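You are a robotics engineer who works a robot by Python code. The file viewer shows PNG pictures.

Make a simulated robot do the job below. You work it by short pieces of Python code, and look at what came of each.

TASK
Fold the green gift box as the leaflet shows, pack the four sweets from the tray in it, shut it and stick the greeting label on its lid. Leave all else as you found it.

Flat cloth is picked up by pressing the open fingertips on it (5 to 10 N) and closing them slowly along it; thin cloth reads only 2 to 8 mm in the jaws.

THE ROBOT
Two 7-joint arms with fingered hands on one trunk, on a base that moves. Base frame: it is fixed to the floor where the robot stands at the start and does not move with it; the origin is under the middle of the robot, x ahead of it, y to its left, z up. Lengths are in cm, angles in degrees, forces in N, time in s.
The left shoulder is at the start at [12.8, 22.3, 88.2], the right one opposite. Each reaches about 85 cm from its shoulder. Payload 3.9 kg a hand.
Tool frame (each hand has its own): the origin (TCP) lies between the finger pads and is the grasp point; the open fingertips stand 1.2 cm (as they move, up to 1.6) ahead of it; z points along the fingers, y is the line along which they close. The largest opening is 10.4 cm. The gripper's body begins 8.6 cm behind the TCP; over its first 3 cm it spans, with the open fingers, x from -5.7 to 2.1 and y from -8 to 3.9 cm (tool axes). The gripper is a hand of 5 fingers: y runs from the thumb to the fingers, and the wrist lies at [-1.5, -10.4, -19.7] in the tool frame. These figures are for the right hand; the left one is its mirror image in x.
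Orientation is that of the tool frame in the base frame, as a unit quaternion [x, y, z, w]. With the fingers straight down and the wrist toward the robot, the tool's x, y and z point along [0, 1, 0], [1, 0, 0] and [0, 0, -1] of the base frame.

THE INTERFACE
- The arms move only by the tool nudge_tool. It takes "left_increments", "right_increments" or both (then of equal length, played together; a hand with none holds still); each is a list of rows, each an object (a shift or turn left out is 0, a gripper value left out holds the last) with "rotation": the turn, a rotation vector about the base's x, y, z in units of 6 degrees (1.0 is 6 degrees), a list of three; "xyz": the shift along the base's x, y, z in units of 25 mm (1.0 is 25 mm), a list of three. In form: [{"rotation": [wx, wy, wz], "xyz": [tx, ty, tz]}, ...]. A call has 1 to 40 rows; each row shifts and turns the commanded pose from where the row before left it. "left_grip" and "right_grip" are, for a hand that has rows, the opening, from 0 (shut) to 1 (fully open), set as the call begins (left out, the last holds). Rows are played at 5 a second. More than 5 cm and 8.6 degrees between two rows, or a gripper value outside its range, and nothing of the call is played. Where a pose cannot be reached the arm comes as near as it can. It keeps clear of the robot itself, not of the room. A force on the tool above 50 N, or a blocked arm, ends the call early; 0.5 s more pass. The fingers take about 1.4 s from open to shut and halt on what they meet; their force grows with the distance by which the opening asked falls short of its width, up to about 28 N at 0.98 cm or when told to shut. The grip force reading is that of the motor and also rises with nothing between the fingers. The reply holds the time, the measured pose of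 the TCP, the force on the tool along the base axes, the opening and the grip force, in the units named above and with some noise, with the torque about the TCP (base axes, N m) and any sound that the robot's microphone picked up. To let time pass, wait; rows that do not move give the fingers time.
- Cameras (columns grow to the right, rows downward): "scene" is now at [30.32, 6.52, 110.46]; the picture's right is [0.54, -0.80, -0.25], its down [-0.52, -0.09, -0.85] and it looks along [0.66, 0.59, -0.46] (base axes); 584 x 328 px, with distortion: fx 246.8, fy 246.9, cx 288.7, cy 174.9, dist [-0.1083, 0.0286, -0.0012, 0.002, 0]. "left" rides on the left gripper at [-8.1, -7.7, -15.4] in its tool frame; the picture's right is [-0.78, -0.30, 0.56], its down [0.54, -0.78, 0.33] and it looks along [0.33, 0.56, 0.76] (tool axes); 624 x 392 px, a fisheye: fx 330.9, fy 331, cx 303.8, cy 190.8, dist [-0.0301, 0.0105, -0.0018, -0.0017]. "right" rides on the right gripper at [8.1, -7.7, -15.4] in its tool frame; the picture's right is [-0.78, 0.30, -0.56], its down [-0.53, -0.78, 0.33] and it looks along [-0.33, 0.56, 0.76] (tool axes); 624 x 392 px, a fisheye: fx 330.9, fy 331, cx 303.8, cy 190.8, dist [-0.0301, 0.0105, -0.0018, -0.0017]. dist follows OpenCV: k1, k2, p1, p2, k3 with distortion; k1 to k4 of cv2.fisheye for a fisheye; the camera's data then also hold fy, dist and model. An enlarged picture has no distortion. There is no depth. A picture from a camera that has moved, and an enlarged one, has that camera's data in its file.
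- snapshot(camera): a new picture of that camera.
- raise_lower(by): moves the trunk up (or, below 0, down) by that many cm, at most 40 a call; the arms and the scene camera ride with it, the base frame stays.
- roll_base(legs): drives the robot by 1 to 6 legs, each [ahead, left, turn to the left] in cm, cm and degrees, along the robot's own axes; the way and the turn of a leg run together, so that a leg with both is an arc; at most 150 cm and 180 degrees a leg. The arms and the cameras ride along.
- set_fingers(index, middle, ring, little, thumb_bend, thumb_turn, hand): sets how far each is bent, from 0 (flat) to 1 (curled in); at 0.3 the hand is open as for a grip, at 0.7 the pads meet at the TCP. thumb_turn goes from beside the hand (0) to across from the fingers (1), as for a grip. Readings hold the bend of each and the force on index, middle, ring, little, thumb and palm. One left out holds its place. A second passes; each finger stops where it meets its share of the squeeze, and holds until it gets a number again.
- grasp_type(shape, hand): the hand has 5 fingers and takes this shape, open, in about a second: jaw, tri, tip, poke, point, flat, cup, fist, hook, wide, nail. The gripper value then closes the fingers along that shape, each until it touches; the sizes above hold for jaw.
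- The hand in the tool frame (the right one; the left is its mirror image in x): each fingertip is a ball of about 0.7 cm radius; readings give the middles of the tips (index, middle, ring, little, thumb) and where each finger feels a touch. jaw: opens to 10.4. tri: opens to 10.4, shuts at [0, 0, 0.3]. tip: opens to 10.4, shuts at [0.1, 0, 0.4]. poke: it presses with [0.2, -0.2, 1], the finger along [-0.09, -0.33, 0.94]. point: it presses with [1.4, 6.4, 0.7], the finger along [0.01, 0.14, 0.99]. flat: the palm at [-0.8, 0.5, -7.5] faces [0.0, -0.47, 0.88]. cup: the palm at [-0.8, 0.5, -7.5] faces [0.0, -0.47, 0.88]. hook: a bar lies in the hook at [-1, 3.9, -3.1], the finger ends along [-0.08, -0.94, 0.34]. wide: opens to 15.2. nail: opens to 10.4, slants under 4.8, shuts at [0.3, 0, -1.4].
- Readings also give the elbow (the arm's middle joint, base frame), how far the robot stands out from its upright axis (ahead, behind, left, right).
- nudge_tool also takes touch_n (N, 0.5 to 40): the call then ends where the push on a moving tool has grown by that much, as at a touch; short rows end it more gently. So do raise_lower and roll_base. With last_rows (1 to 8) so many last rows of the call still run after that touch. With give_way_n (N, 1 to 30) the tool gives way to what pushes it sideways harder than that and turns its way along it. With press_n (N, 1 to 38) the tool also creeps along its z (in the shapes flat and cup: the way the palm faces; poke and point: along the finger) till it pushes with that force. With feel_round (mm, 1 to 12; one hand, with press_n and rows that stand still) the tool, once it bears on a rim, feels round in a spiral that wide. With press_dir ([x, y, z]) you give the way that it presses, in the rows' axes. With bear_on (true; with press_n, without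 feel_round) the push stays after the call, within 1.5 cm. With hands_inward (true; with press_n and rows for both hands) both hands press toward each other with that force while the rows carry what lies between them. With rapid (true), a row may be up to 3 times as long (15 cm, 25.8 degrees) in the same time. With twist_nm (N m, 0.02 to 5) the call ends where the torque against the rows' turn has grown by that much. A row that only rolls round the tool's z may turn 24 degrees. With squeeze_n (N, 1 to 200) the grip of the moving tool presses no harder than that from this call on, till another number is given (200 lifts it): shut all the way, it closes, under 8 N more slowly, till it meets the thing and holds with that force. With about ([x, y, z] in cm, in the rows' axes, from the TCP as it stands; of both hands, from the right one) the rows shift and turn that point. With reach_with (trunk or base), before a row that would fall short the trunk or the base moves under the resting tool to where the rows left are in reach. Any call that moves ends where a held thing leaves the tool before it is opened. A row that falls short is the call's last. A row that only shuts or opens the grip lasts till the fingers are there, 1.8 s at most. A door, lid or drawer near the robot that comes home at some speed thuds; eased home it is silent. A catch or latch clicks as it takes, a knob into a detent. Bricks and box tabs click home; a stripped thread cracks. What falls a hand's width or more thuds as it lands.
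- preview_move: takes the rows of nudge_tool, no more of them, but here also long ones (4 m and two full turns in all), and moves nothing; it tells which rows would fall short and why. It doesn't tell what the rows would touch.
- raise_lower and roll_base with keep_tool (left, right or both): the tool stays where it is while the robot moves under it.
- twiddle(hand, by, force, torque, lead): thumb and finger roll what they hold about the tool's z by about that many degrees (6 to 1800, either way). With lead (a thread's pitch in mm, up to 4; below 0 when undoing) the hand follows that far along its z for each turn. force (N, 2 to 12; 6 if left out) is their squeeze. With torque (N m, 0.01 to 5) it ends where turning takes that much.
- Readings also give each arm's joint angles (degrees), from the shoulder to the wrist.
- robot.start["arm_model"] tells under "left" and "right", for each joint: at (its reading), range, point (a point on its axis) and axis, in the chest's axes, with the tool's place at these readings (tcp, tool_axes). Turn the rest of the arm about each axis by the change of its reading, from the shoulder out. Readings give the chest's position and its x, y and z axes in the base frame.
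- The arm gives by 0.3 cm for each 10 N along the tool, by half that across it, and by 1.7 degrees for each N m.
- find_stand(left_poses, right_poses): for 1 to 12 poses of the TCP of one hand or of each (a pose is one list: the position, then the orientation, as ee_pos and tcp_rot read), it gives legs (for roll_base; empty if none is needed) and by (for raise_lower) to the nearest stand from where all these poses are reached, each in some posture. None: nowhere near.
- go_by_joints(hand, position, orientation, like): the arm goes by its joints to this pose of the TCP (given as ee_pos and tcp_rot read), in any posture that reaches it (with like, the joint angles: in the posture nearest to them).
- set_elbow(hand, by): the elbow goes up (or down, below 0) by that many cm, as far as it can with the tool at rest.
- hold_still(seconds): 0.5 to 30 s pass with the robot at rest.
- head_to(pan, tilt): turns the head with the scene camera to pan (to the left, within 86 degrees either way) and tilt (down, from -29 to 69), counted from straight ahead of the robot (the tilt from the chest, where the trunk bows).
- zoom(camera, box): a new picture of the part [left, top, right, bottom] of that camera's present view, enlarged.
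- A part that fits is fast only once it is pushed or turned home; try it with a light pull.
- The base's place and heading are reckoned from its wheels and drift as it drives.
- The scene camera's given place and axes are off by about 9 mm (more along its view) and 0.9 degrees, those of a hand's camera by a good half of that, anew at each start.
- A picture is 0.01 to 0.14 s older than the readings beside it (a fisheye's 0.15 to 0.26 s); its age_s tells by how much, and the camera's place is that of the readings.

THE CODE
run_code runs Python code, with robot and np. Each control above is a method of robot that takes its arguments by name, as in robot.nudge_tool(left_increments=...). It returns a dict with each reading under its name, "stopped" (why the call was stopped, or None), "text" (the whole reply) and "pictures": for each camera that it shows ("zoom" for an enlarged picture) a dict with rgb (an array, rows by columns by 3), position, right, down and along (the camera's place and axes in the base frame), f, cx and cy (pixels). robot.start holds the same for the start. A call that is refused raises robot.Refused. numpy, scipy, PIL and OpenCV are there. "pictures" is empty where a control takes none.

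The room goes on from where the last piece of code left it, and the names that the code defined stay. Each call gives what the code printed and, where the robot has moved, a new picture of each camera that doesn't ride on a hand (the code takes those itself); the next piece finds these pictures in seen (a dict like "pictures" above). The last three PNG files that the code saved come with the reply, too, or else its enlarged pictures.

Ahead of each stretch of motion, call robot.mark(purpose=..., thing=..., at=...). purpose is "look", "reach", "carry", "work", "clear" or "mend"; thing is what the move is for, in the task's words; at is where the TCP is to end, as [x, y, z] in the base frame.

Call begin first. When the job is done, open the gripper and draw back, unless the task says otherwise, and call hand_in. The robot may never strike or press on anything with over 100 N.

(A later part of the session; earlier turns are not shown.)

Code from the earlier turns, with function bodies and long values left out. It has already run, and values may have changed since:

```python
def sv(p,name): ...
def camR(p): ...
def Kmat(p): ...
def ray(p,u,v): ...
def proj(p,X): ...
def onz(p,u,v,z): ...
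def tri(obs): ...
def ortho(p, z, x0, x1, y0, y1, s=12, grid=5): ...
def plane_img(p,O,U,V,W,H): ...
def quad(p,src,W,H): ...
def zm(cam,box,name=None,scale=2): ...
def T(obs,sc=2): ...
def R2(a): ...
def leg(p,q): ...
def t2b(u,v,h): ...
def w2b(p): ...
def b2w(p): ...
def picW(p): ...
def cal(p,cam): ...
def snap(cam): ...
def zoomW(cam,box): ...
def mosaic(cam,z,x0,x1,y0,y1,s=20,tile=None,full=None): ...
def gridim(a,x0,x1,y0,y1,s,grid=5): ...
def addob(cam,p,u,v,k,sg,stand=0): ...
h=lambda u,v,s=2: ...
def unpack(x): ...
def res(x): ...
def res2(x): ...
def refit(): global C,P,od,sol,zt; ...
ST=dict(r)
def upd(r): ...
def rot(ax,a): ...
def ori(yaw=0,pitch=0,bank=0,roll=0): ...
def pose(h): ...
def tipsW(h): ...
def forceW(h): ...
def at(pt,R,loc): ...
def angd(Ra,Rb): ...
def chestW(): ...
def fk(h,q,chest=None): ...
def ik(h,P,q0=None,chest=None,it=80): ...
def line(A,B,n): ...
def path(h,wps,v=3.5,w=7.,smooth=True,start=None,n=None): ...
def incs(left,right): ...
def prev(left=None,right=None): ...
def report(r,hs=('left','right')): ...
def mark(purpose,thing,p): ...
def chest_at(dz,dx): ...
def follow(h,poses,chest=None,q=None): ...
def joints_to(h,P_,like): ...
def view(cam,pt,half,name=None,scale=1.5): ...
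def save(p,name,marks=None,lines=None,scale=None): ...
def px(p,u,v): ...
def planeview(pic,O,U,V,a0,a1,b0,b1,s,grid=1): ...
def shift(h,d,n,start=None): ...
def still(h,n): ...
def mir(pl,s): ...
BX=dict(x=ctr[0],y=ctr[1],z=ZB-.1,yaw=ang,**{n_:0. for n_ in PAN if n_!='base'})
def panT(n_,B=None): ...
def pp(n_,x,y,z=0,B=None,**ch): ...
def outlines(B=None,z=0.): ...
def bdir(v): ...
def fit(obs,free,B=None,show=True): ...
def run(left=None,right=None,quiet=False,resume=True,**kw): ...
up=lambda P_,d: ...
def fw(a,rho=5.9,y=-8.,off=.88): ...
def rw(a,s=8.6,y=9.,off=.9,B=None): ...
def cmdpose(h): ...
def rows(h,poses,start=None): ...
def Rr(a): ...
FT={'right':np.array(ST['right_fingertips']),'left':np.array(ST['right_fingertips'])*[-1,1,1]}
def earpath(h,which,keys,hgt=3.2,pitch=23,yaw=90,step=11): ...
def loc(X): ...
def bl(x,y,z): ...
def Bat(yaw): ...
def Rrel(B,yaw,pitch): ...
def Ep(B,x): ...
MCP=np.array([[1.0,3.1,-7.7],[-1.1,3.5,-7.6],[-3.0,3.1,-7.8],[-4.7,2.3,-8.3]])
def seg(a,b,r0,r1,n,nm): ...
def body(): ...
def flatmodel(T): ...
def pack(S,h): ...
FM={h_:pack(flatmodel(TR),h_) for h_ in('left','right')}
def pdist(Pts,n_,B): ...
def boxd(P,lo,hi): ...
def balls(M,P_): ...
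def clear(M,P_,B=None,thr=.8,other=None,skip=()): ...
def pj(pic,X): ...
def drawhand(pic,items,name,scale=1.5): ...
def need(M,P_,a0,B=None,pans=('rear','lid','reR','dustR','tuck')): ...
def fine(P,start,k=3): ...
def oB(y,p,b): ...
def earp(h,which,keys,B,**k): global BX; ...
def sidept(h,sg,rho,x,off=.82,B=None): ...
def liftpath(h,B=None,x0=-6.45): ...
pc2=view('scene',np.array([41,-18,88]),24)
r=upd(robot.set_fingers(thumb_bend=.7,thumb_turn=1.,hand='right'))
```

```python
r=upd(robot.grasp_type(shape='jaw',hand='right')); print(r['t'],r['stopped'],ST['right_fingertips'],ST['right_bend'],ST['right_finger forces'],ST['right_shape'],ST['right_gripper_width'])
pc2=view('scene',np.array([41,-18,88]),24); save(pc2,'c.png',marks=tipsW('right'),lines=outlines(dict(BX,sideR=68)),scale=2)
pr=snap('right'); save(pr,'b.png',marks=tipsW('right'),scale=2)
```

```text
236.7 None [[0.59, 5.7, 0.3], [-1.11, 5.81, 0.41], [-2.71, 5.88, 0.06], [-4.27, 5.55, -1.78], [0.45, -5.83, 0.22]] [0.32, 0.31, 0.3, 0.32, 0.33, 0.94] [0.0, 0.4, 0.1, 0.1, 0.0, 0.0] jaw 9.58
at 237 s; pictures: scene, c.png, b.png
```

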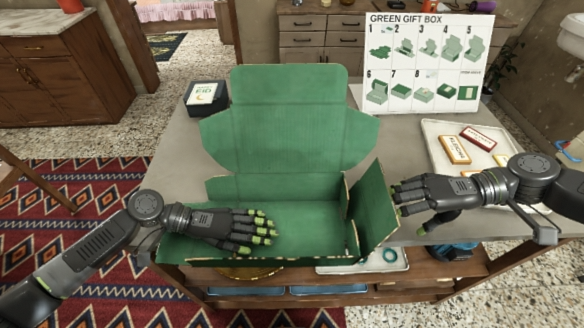

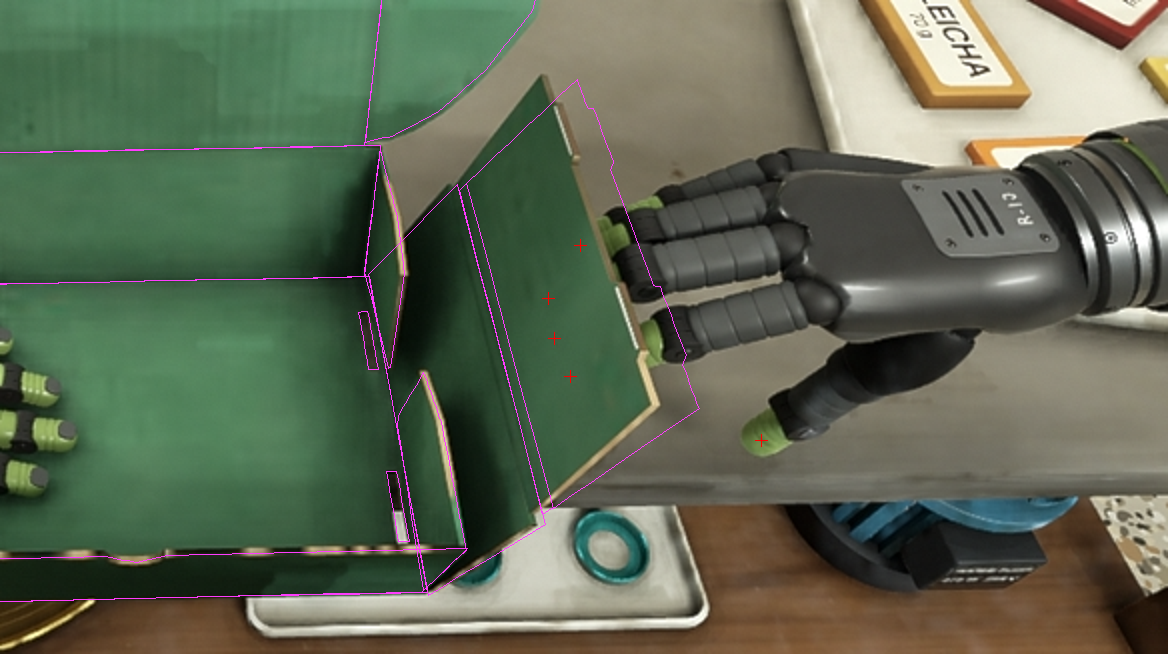

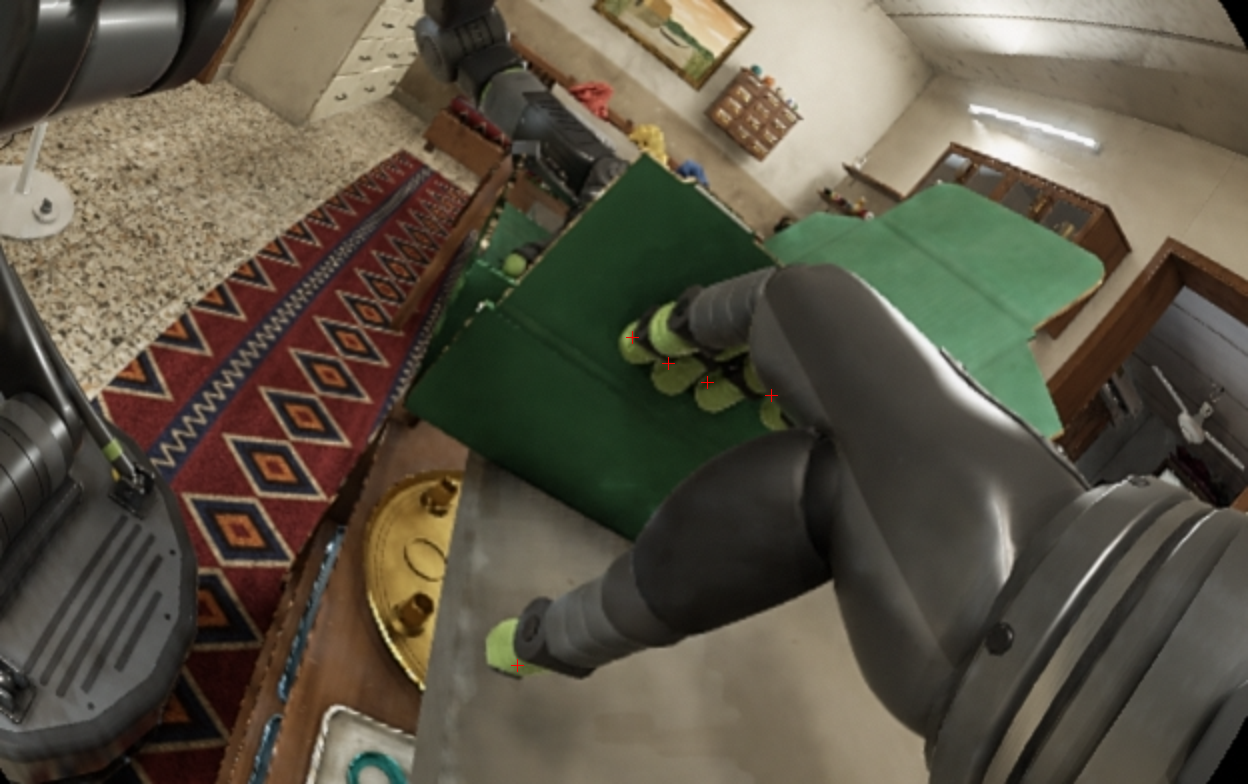

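```python
def jawtips(g):
    b=4*g*(1-g)*.42
    return np.array([[.6,.7+5.2*g,.4-.1*g+b],[-1.1,.7+5.2*g,.4+b],[-2.75,.8+5.2*g,b],[-4.25,1+4.7*g,-1.2-.7*g+b*.6],[0,-.8-5.2*g,.3-.1*g+b]])
def jawmodel(g,h):
    T=jawtips(g); S=body()
    for i,nm in enumerate(('index','middle','ringf','little')):
        c=T[i]-MCP[i]; n_=np.array([0,c[2],-c[1]]); n_/=np.linalg.norm(n_); L_=np.linalg.norm(c)/8.5
        pip=MCP[i]+c*.485+n_*1.8*L_; dip=MCP[i]+c*.79+n_*1.3*L_
        S+=seg(MCP[i],pip,.95,.9,5,nm)+seg(pip,dip,.9,.8,3,nm)+seg(dip,T[i],.8,.72,3,nm+'tip')
    b0=np.array([1.3,-2.6,-9.7]); c=T[4]-b0; n_=np.array([0,-c[2],c[1]]); n_/=np.linalg.norm(n_)
    m=b0+c*.45+n_*1.2; ip=b0+c*.78+n_*1.2
    S+=seg(b0,m,1.45,1.2,5,'thenar')+seg(m,ip,1.05,.9,4,'thumb')+seg(ip,T[4],.9,.76,3,'thumbtip')
    return pack(S,h)
def flapB(h,sg,ph,B=None):
    L='L' if h=='left' else 'R'; return dict(B or BX,**{'side'+L:sg,'spine'+L:ph/2,'in'+L:ph/2})
def mir(h): return np.array([1,1,1.]) if h=='right' else np.array([-1,1,1.])
def tipon(h,sg,ph,r_,pitch,g,x=-.3):
    s=1 if h=='left' else -1; L='L' if s>0 else 'R'; R=rot('z',BX['yaw'])@ori(-s*90,pitch)
    return at(pp('in'+L,x,s*(20.55+r_),-.82,B=flapB(h,sg,ph)),R,jawtips(g)[1]*mir(h))
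def thumbon(h,yy,z,pitch,g,x=-1.4):
    s=1 if h=='left' else -1; R=rot('z',BX['yaw'])@ori(-s*90,pitch)
    return at(pp('base',x,s*yy,z),R,jawtips(g)[4]*mir(h))
def flapneed(h,M,P_,ph0=0,sg=90):
    L='L' if h=='left' else 'R'; X=balls(M,P_); k=[i for i,n_ in enumerate(M[2]) if n_[:3] in('ind','mid','rin','lit') and n_!='ring']
    for ph in np.arange(ph0,185,1.):
        d,Lc=pdist(X[k],'in'+L,flapB(h,sg,ph)); d=d-M[1][k]; i=d.argmin()
        if d[i]>0 and (Lc[:,2].max()<0 or d[i]<.3): return ph,M[2][k[i]],round(abs(Lc[i,1])-20.55,1)
drawhand(pc2,[(jawmodel(1,'right'),pose('right'))],'a.png',2); drawhand(pr,[(jawmodel(1,'right'),pose('right'))],'b.png',1.5)
G1=.45
A1=[tipon('right',76,3,4.2,35,1),tipon('right',86,4,5.7,36,1),tipon('right',90,15,5.9,35,1),tipon('right',90,35,5.9,33,1)]
A2=[tipon('right',90,48,5.4,30,G1),thumbon('right',13.3,8.3,27,G1),thumbon('right',13.2,6.0,24,G1)]
A3=[thumbon('right',13.1,4.3,17,G1),thumbon('right',13.1,2.9,9,G1)]
for Wp,g in((A1,1),(A2,G1),(A3,G1)):
    M=jawmodel(g,'right')
    for x in Wp:
        f_=flapneed('right',M,x); print(g,np.round(x[0],1),f_,clear(M,x,flapB('right',90,f_[0]) if f_ else BX,thr=.9,other=(FM['left'],pose('left'))))
prev(right=path('right',A1+A2+A3,v=1.5))
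```

```text
1 [ 39.1 -21.4  89.3] (np.float64(0.0), 'middletip', np.float64(3.9)) []
1 [ 39.  -19.1  91.2] (np.float64(0.0), 'middletip', np.float64(5.8)) ['inR/middletip 0.6-']
1 [ 39.  -16.9  91.5] (np.float64(15.0), 'middletip', np.float64(6.0)) ['inR/middletip 0.0-']
1 [ 39.  -15.   91.1] (np.float64(0.0), 'littletip', np.float64(8.1)) ['inR/littletip 0.2+']
0.45 [ 39. -12.  92.] (np.float64(11.0), 'little', np.float64(8.4)) ['inR/little 0.3+']
0.45 [ 39.  -11.4  90.5] (np.float64(9.0), 'little', np.float64(9.1)) ['sideR/thumbtip 0.4-', 'spineR/thumbtip 0.3-', 'inR/little 0.3+']
0.45 [ 39.  -11.2  88.1] (np.float64(100.0), 'middletip', np.float64(4.2)) ['feR/thumbtip 0.5-', 'sideR/thumbtip 0.2-', 'inR/middletip 0.1-']
0.45 [ 39.  -10.9  86.1] (np.float64(3.0), 'little', np.float64(6.2)) ['feR/thumbtip 0.4-', 'sideR/thumbtip 0.1-', 'inR/palm -1.0-']
0.45 [ 39.  -10.7  84.3] (np.float64(20.0), 'little', np.float64(5.0)) ['feR/thumbtip 0.4-', 'sideR/thumbtip 0.1-', 'inR/palm -1.0-']
PREVIEW every row is in reach
right fingertips at the last pose, as now bent (base frame): [[98.0, 1.8, 85.0], [97.4, 3.4, 84.8], [96.9, 5.0, 85.2], [97.1, 6.7, 86.8], [109.0, 5.6, 83.2]]
at 237 s; pictures: scene, a.png, b.png
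```

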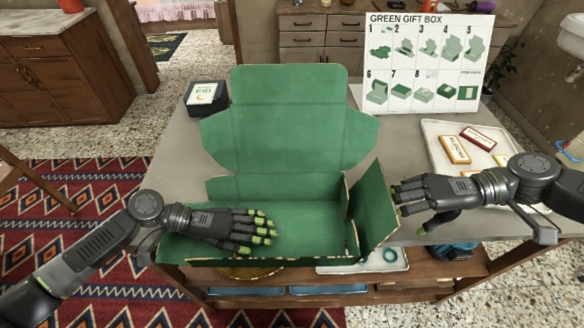

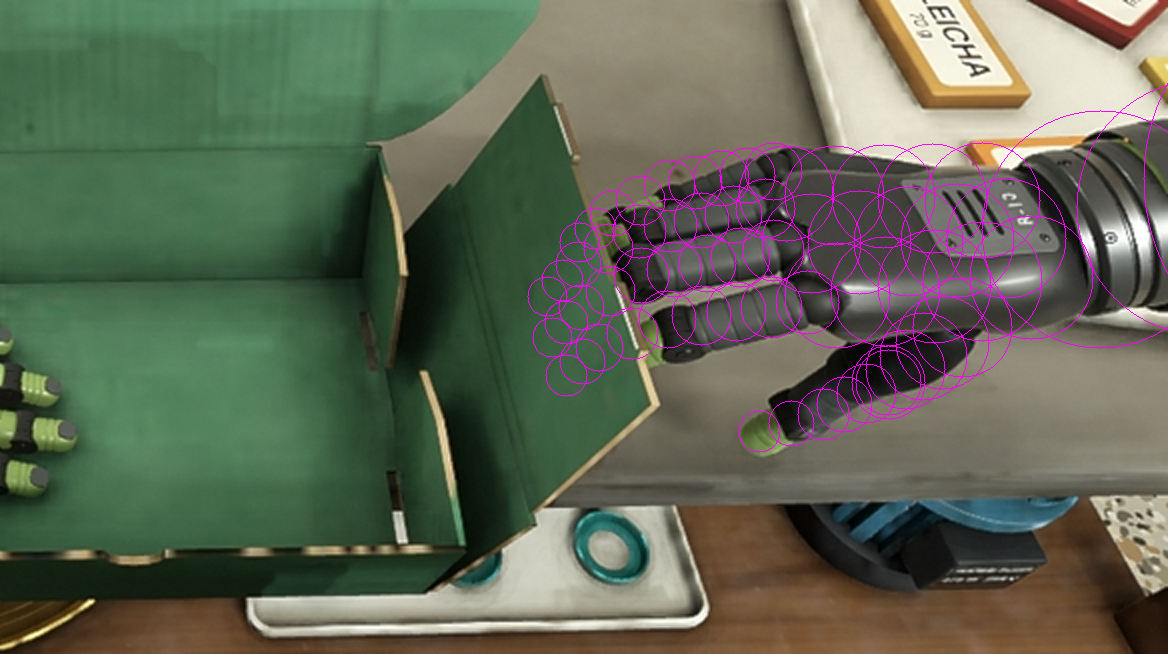

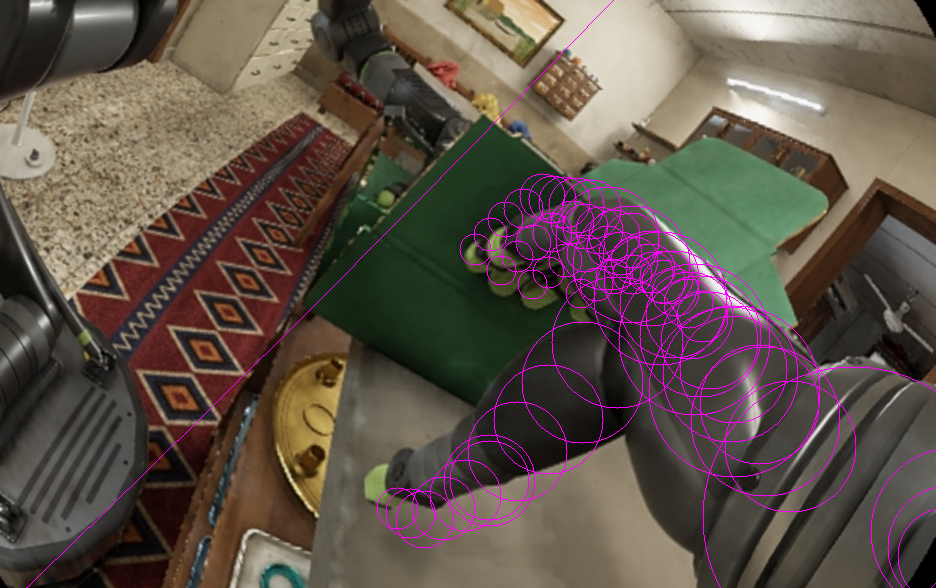

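```python
mark('work','right inner wall of the gift box',A1[-1][0])
P=path('right',A1,v=1.3,w=3)
r=run(right=P+[P[-1]]*2)
Bn=flapB('right',90,35)
pc=view('scene',np.array([41,-12,87]),20); save(pc,'a.png',lines=outlines(Bn),scale=2)
pr=snap('right'); save(pr,'b.png',lines=outlines(Bn),scale=2)
pl=view('left',np.array([40,-12,86]),14); save(pl,'c.png',lines=outlines(Bn),scale=1.5)
```

```text
t 239.7 stopped: None
  >> left_mean force: [-0.99, -0.08, 24.3]
  >> left_still pressing with: 24
  >> left_touch: [[-1.18, 9.23, -1.93], [1.03, 10.43, -1.41], [3.33, 9.43, -1.94], -, [-2.2, 0.12, -6.86]]
  >> right_mean force: [1.7, 0.3, 0.26]
  >> right_touch: [-, [-0.77, 6.3, 1.15], -, -, -]
  >> right joints allow a turn about the tool's z of: [40.0, -150.0]
  >> stops so far: 1, the hardest at 54 N
  right p [ 39.18 -15.03  91.24] z [ 0.    0.55 -0.84] y [-0.01  0.84  0.55] F [ 0.83 -0.37  0.2 ] w 9.74 ff [0.0, 1.4, 0.0, 0.0, 0.0, 0.0]
at 244 s; pictures: scene, a.png, b.png, c.png
```

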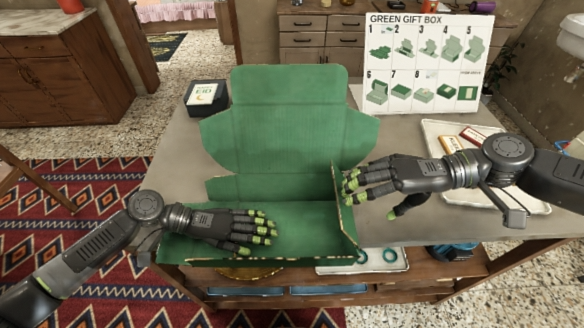

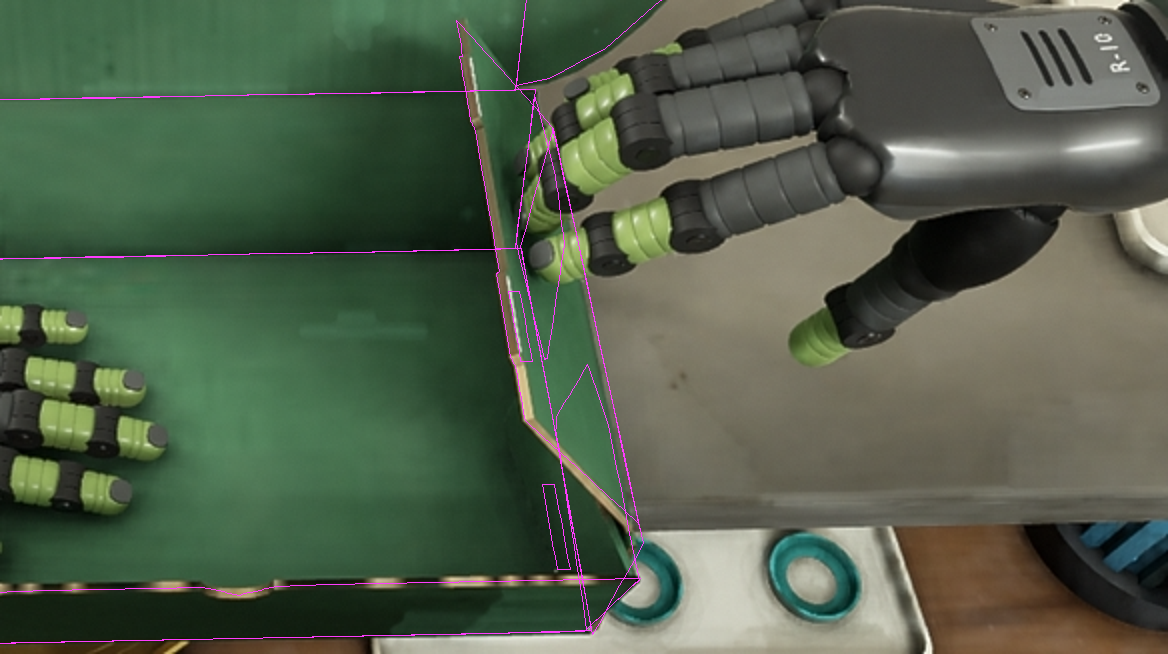

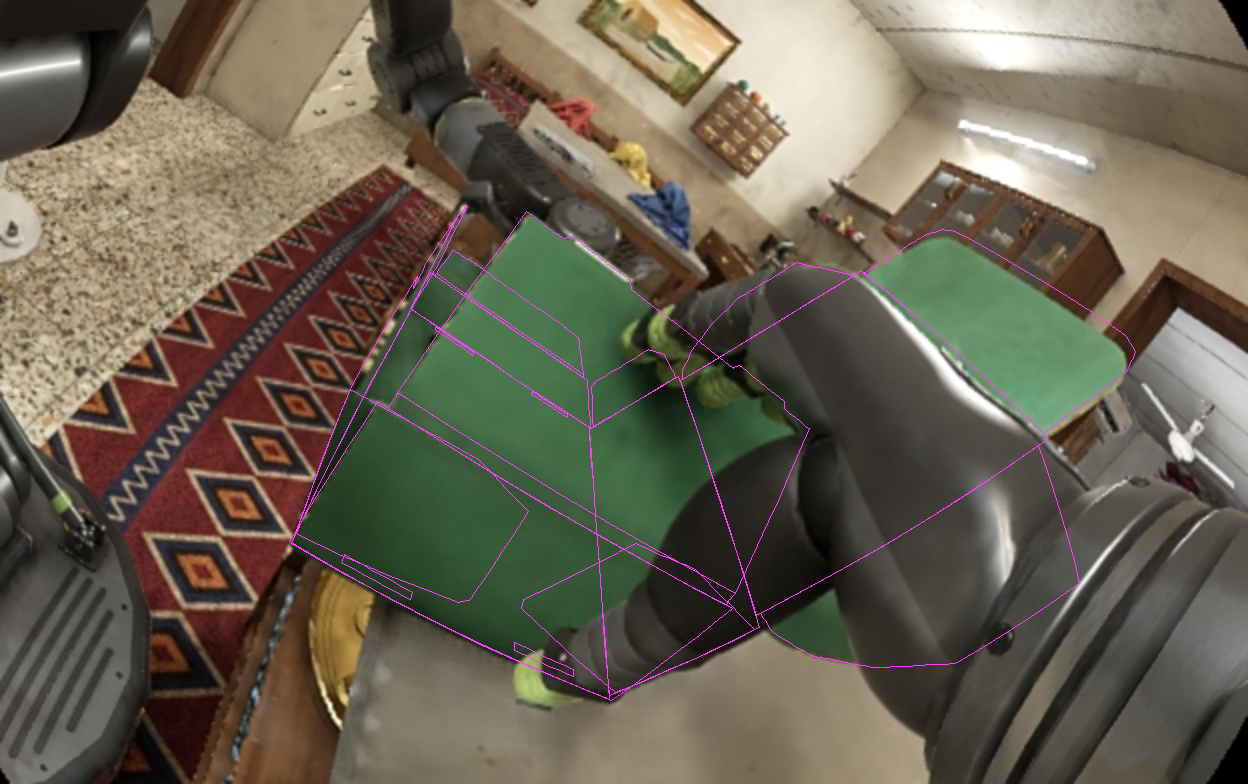

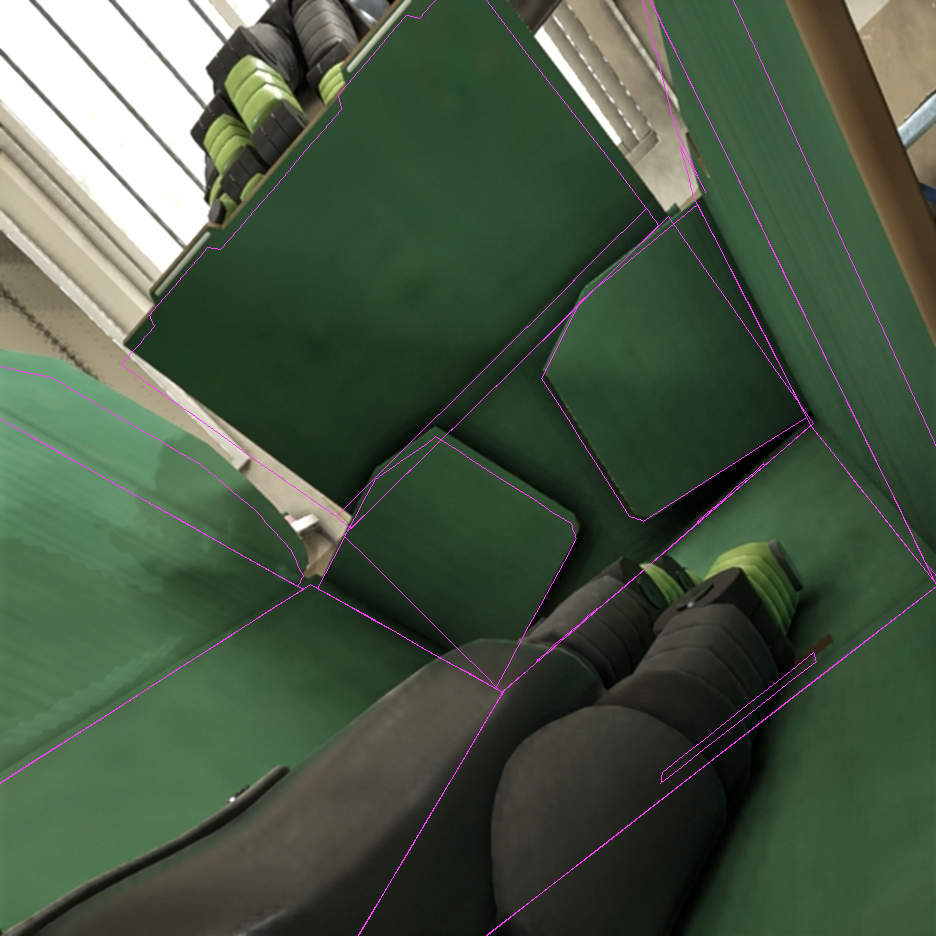

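```python
mark('work','right inner wall of the gift box',A2[-1][0])
P=path('right',A2,v=1.0,w=3)
r=run(right=P+[P[-1]]*2,right_grip=G1)
print(ST['right_fingertips']); print(loc(tipsW('right')))
Bn=flapB('right',90,100)
pc=view('scene',np.array([41,-10,87]),20); save(pc,'a.png',lines=outlines(Bn),scale=2)
pl=view('left',np.array([40,-12,85]),13); save(pl,'c.png',lines=outlines(Bn),scale=1.5)
```

```text
t 247.2 stopped: None
  >> left_mean force: [-0.07, 2.36, 23.89]
  >> left_still pressing with: 24
  >> left_touch: [[-1.1, 9.36, -2.01], [1.01, 10.33, -1.5], [3.32, 9.63, -1.98], -, [-2.21, 0.14, -6.94]]
  >> right_mean force: [2.41, 0.02, 13.77]
  >> right_touch: [-, [-0.96, 3.13, 1.26], -, -, -]
  >> right joints allow a turn about the tool's z of: [30.0, -160.0]
  >> stops so far: 1, the hardest at 54 N
  right p [ 38.98 -11.15  88.77] z [ 0.    0.42 -0.91] y [-0.01  0.91  0.42] F [-0.83 -1.94 14.9 ] w 4.66 ff [0.1, 14.7, 0.0, 0.1, 0.0, 0.1]
[[0.57, 3.07, 0.49], [-1.11, 3.16, 0.41], [-2.7, 3.09, 0.01], [-4.3, 3.31, -1.17], [-0.1, -3.24, 0.32]]
[[ -1.97  -7.67   9.42]
 [ -0.29  -7.63   9.54]
 [  1.29  -7.86   9.87]
 [  2.89  -8.16  11.04]
 [ -1.3  -13.47   6.91]]
at 247 s; pictures: scene, a.png, c.png
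```

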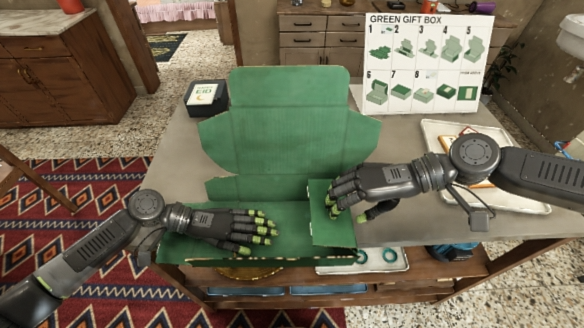

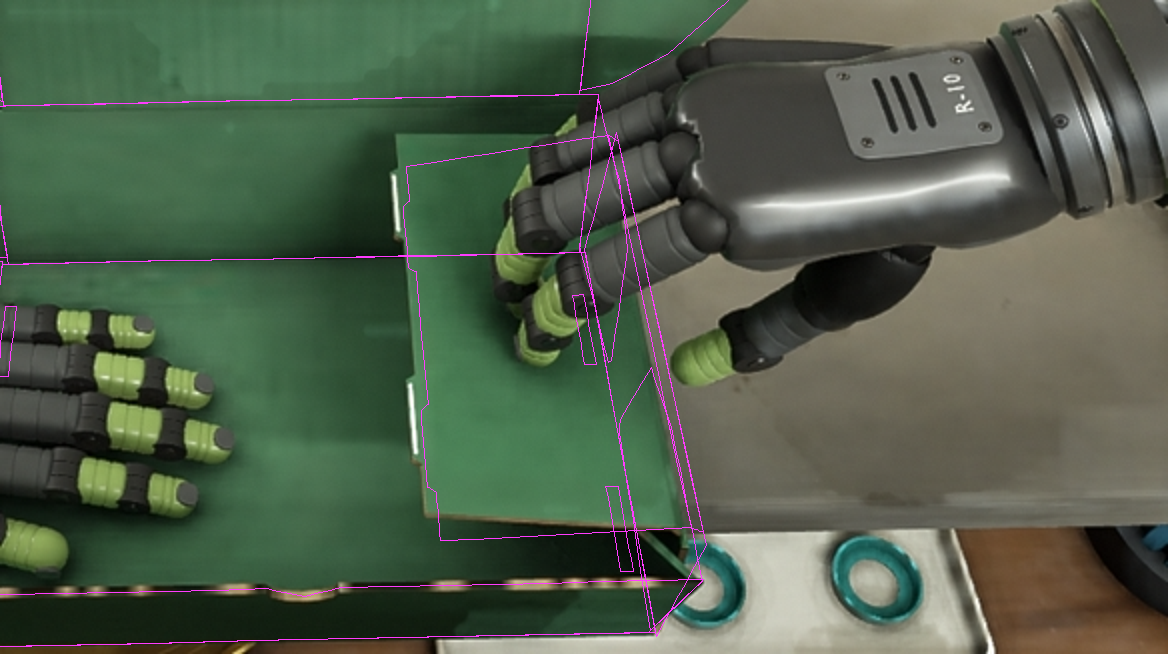

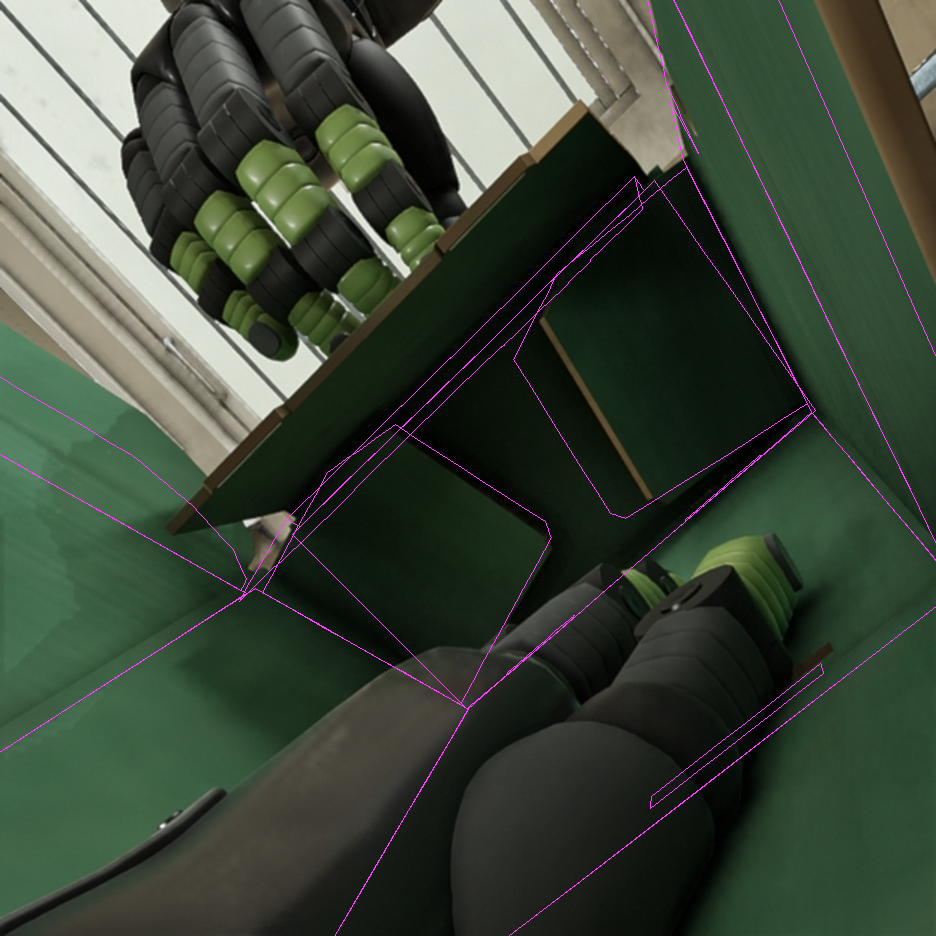

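```python
Bn=flapB('right',92,86); Bn['feR']=120
fit([(px(pl,650,497),'feR',-8.3,-19.2),(px(pl,541,318),'feR',-13.85,-19.25),(px(pl,586,104),'inR',-7.3,-28.1),(px(pl,172,528),'inR',7.3,-28.1),
     (px(pc,396,134),'inR',7.3,-28.1,-.1),(px(pc,427,516),'inR',-7.3,-28.1),(px(pc,700,584),'front',-15.6,-11.9),(px(pc,300,596),'front',-14.5,0),(px(pl,688,157),'front',-15.6,-11.9),(px(pl,551,545),'reR',8.3,-19.2)],['feR','sideR','spineR','inR','front','rear'],B=Bn)
pz=view('scene',np.array([35,-12,87]),8); save(pz,'a.png',lines=outlines(Bn),scale=2)
pr=view('right',np.array([37,-12,86]),9); save(pr,'b.png',lines=outlines(Bn),scale=1.5)
pl2=view('left',np.array([38,-12,86]),8); save(pl2,'c.png',scale=1.5)
```

```text
{'feR': 132.12, 'sideR': 95.79, 'spineR': -0.13, 'inR': 79.42, 'front': 80.04, 'rear': 73.7} res [0.42 0.09 0.34 0.41 0.16 0.14 0.17 0.25 0.06 0.51]
at 247 s; pictures: a.png, b.png, c.png
```

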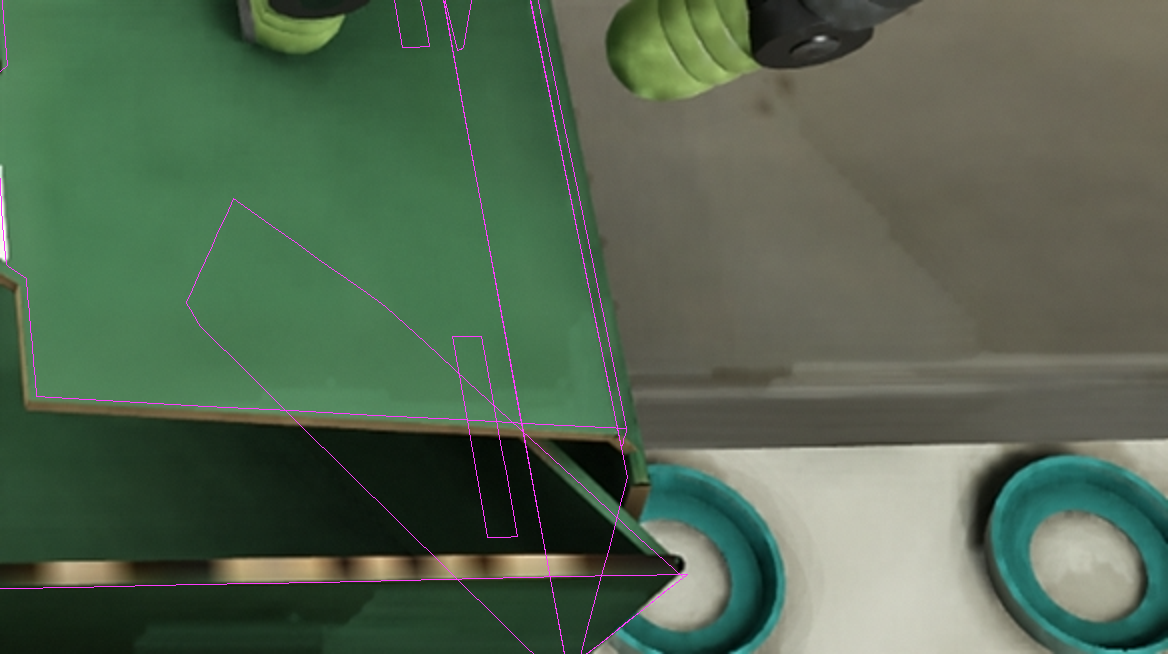

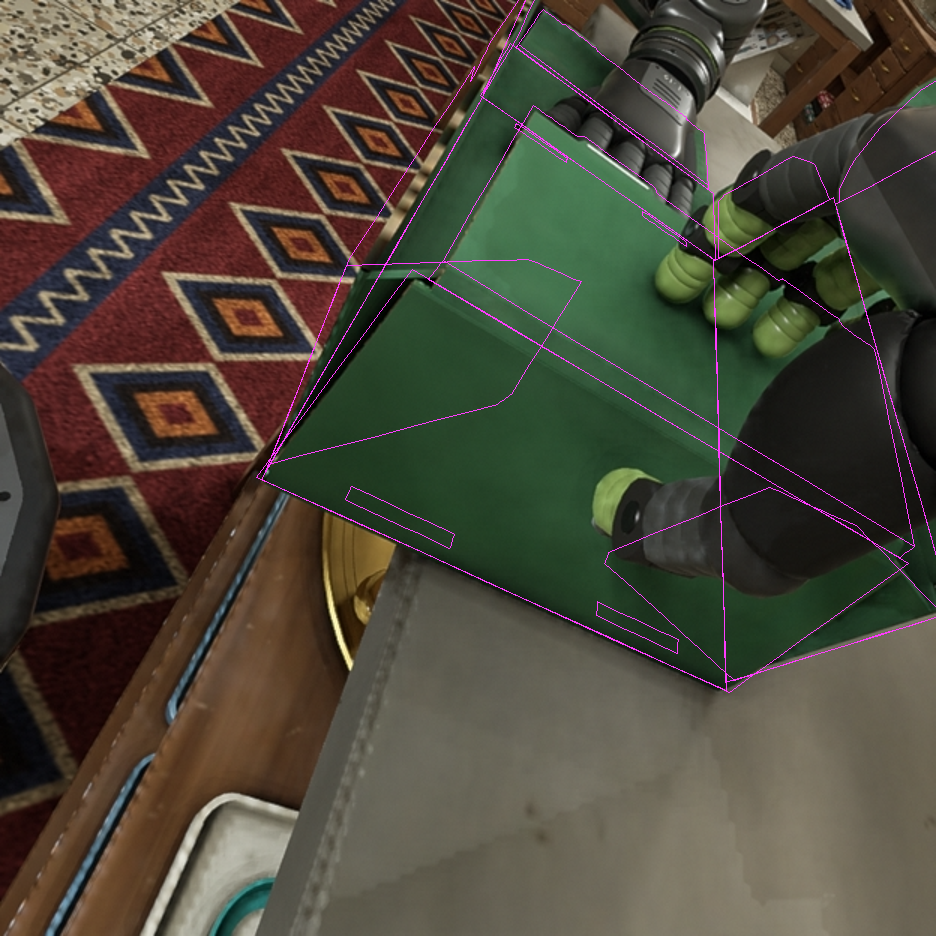

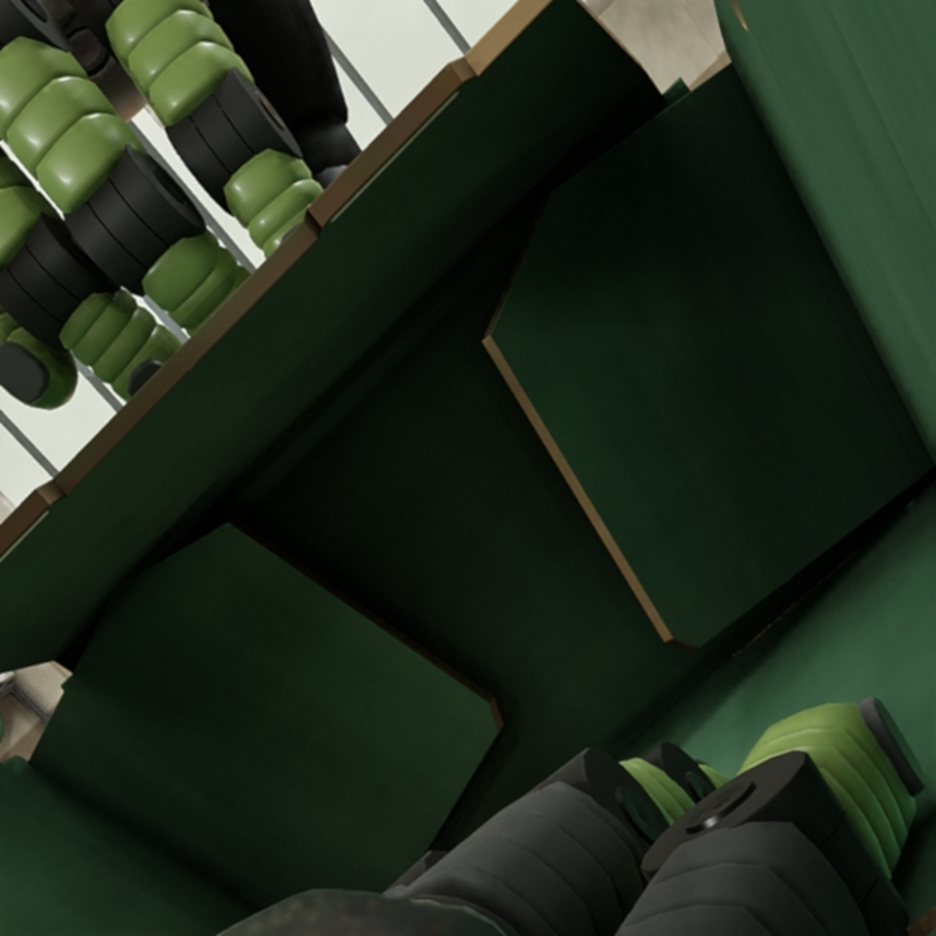

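```python
e=(A2[-1][0]+[0,0,1.5],A2[-1][1])
mark('mend','right inner wall of the gift box',e[0])
c0=(A2[-1][0],A2[-1][1])
r=upd(robot.nudge_tool(right_increments=rows('right',line(c0,e,3)+[e]*2,start=c0))); report(r,['right'])
print(loc(tipsW('right')))
Bn=flapB('right',90,75)
pl=view('left',np.array([40,-12,85]),11); save(pl,'c.png',lines=outlines(Bn),scale=1.5)
pc=view('scene',np.array([42,-10,88]),22); save(pc,'a.png',lines=outlines(Bn),scale=2)
```

```text
t 248.9 stopped: None
  >> left_mean force: [0.52, 1.09, 23.87]
  >> left_still pressing with: 24
  >> left_touch: [[-1.13, 9.34, -1.97], [1.04, 10.37, -1.56], [3.27, 9.58, -1.96], -, [-2.14, 0.12, -6.94]]
  >> right_mean force: [0.55, 0.2, 1.37]
  >> right_touch: [-, [-1.01, 2.75, 1.27], -, -, -]
  >> right joints allow a turn about the tool's z of: [30.0, -160.0]
  >> stops so far: 1, the hardest at 54 N
  right p [ 38.96 -11.07  89.65] z [-0.01  0.41 -0.91] y [-0.01  0.91  0.41] F [-0.1   0.35  1.5 ] w 4.52 ff [0.0, 1.1, 0.1, 0.1, 0.0, 0.0]
[[ -1.99  -7.58  10.26]
 [ -0.37  -7.86  10.24]
 [  1.28  -7.76  10.69]
 [  2.89  -8.04  11.86]
 [ -1.32 -13.41   7.83]]
at 249 s; pictures: scene, c.png, a.png
```

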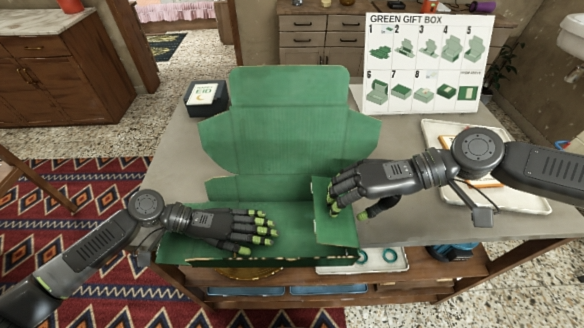

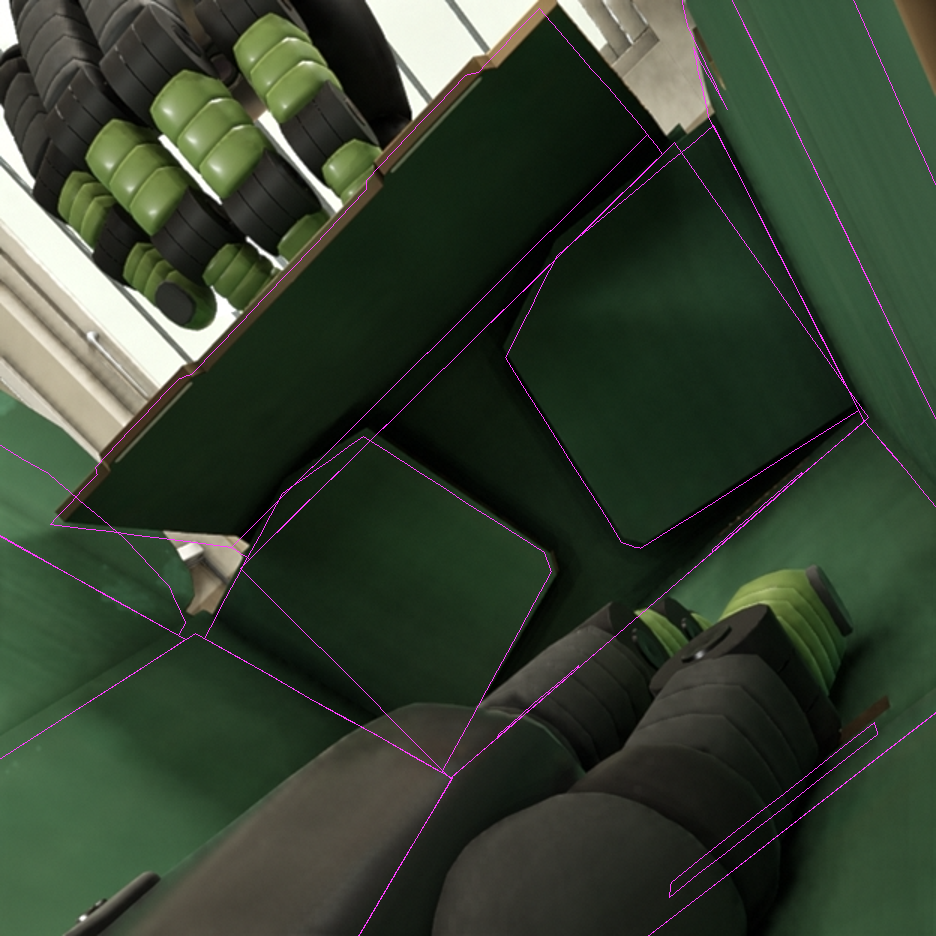

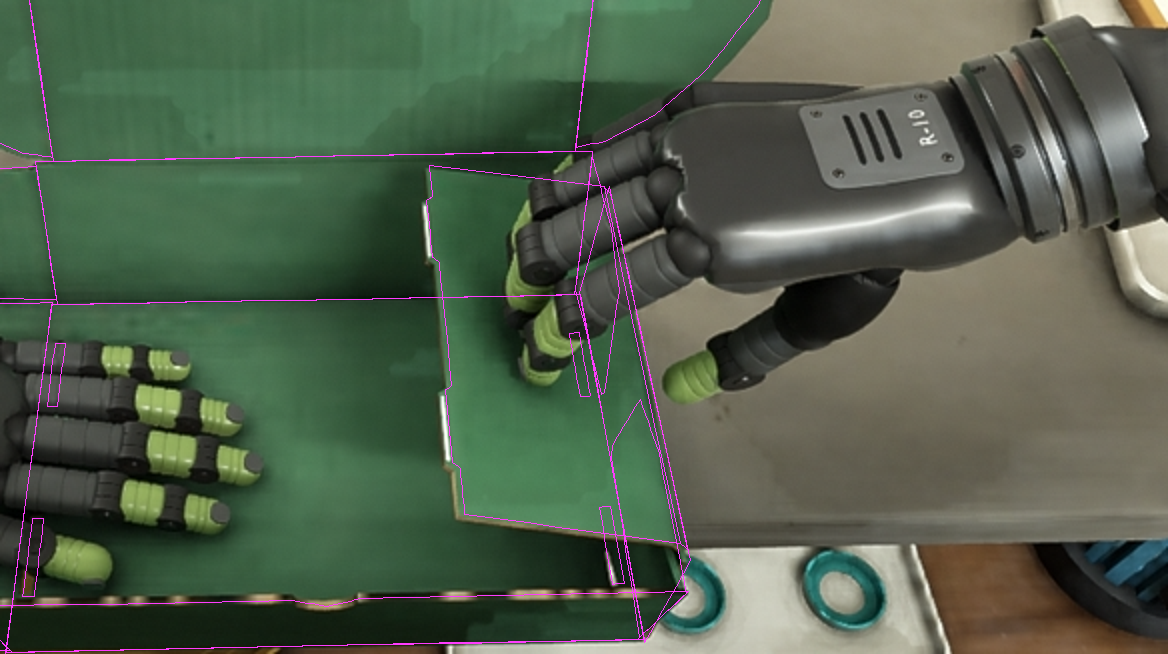

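```python
pc=view('scene',np.array([50,0,94]),33); save(pc,'a.png',lines=outlines(dict(flapB('right',90,75),rear=76)),scale=2)
pl=snap('left'); save(pl,'b.png',lines=outlines(dict(flapB('right',90,75),rear=76)),scale=2)
```

```text
at 249 s; pictures: a.png, b.png
```

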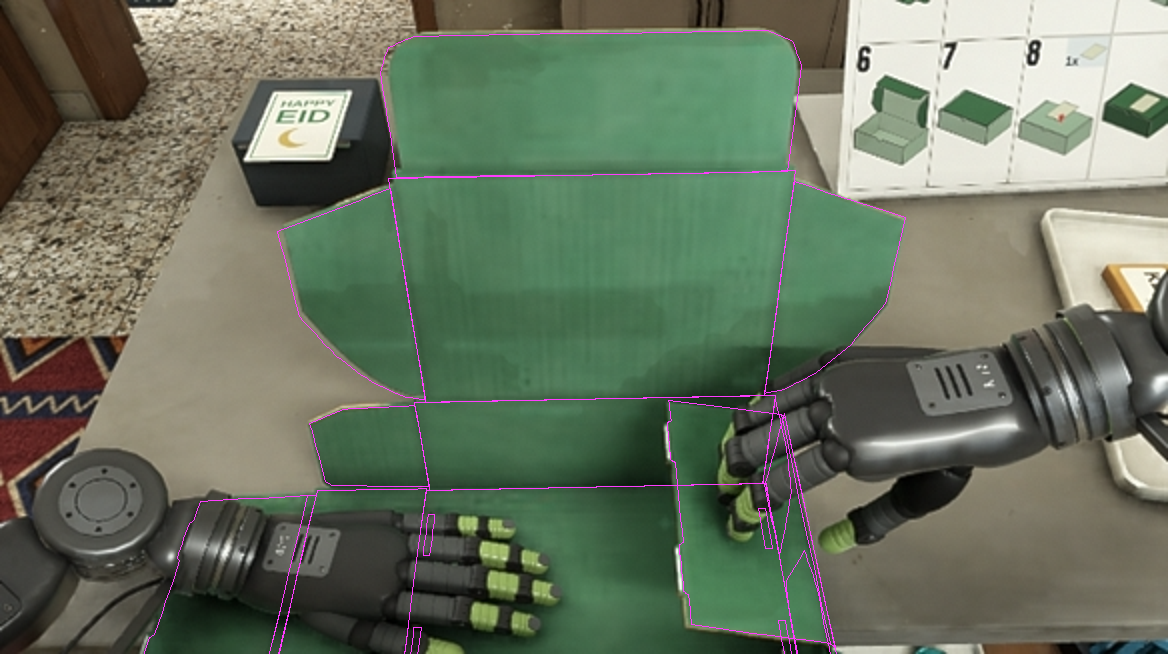

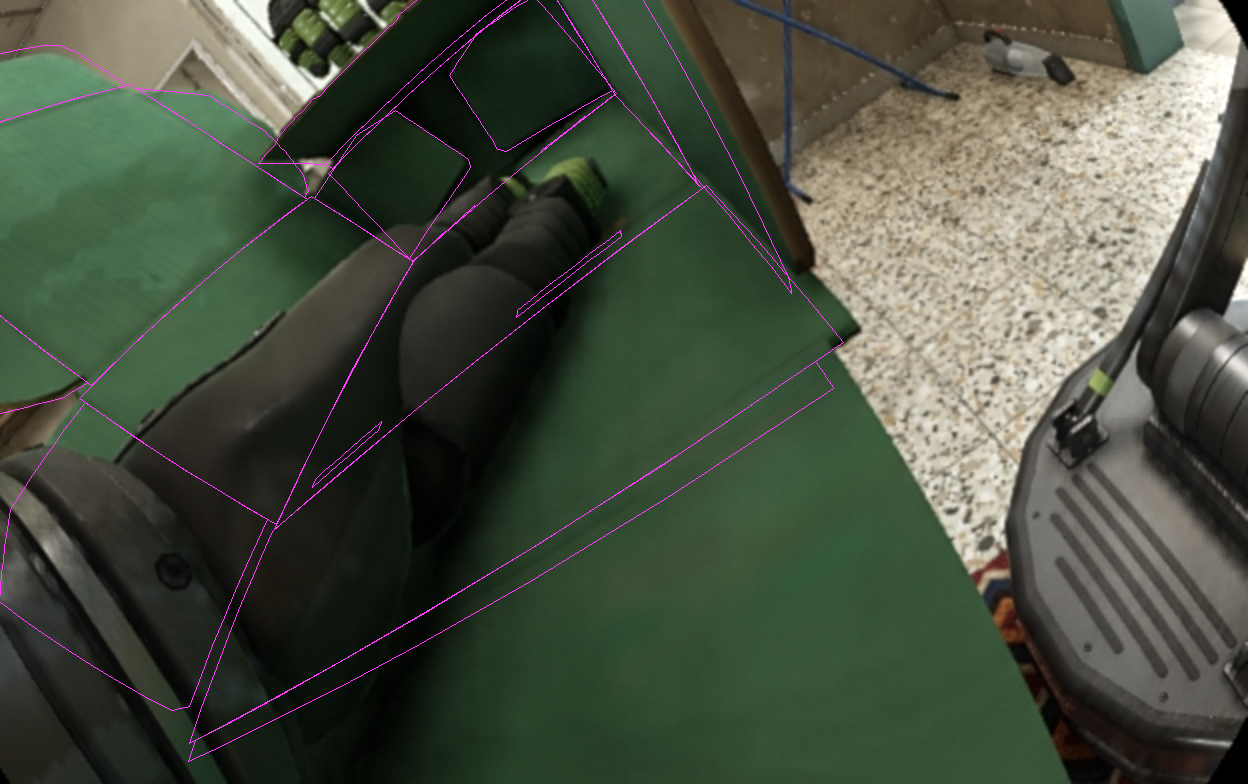

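```python
BX.update(rear=76.,lid=0.,dustR=0.,front=81.); BX.update(flapB('right',90,75))
IXL=FT['left'][0]; print(IXL)
def lidpush(a,off=.85): return at(pp('dustL',7.87+14.5,15.2,-off,rear=a),ori(-88,22),IXL)
p0,R0=pose('left'); g0=lidpush(76,2.2)
W=[(p0+[0,.6,3.3],R0),(p0+[.5,10,5.5],ori(-94,25)),(np.array([42,30.5,84.]),ori(-90,22)),(np.array([g0[0][0]-2,30.0,g0[0][2]-1]),g0[1]),(g0[0]+[.3,3,0],g0[1]),g0]
P=path('left',W,v=3.2)
for x in P[2:]:
    c_=clear(FM['left'],x,thr=1.1)+clear(FM['left'],up(x,-1.3),thr=.3)
    if c_: print(np.round(x[0],1),c_)
print([np.round(q[0]) for q in follow('left',P)][-1]); prev(left=P)
print(clear(jawmodel(G1,'right'),pose('right'),dict(BX,rear=90),thr=2))
```

```text
[-1.25  9.59 -2.44]
[54.7 22.9 88. ] ['dustL/thumbtip 0.9+', 'dustL/index 0.0-']
[ 59.  45. -36.  73. 114. -86. -71.]
PREVIEW every row is in reach
left fingertips at the last pose, as now bent (base frame): [[74.4, 9.9, 92.1], [74.7, 12.5, 91.9], [73.1, 14.2, 92.0], [70.1, 15.5, 92.7], [71.1, 6.2, 92.8]]
['feR/thumbtip 0.5-', 'sideR/thumbtip 0.1-', 'spineR/thumbtip 0.1-', 'inR/middletip -0.4-']
at 249 s; pictures: scene
```

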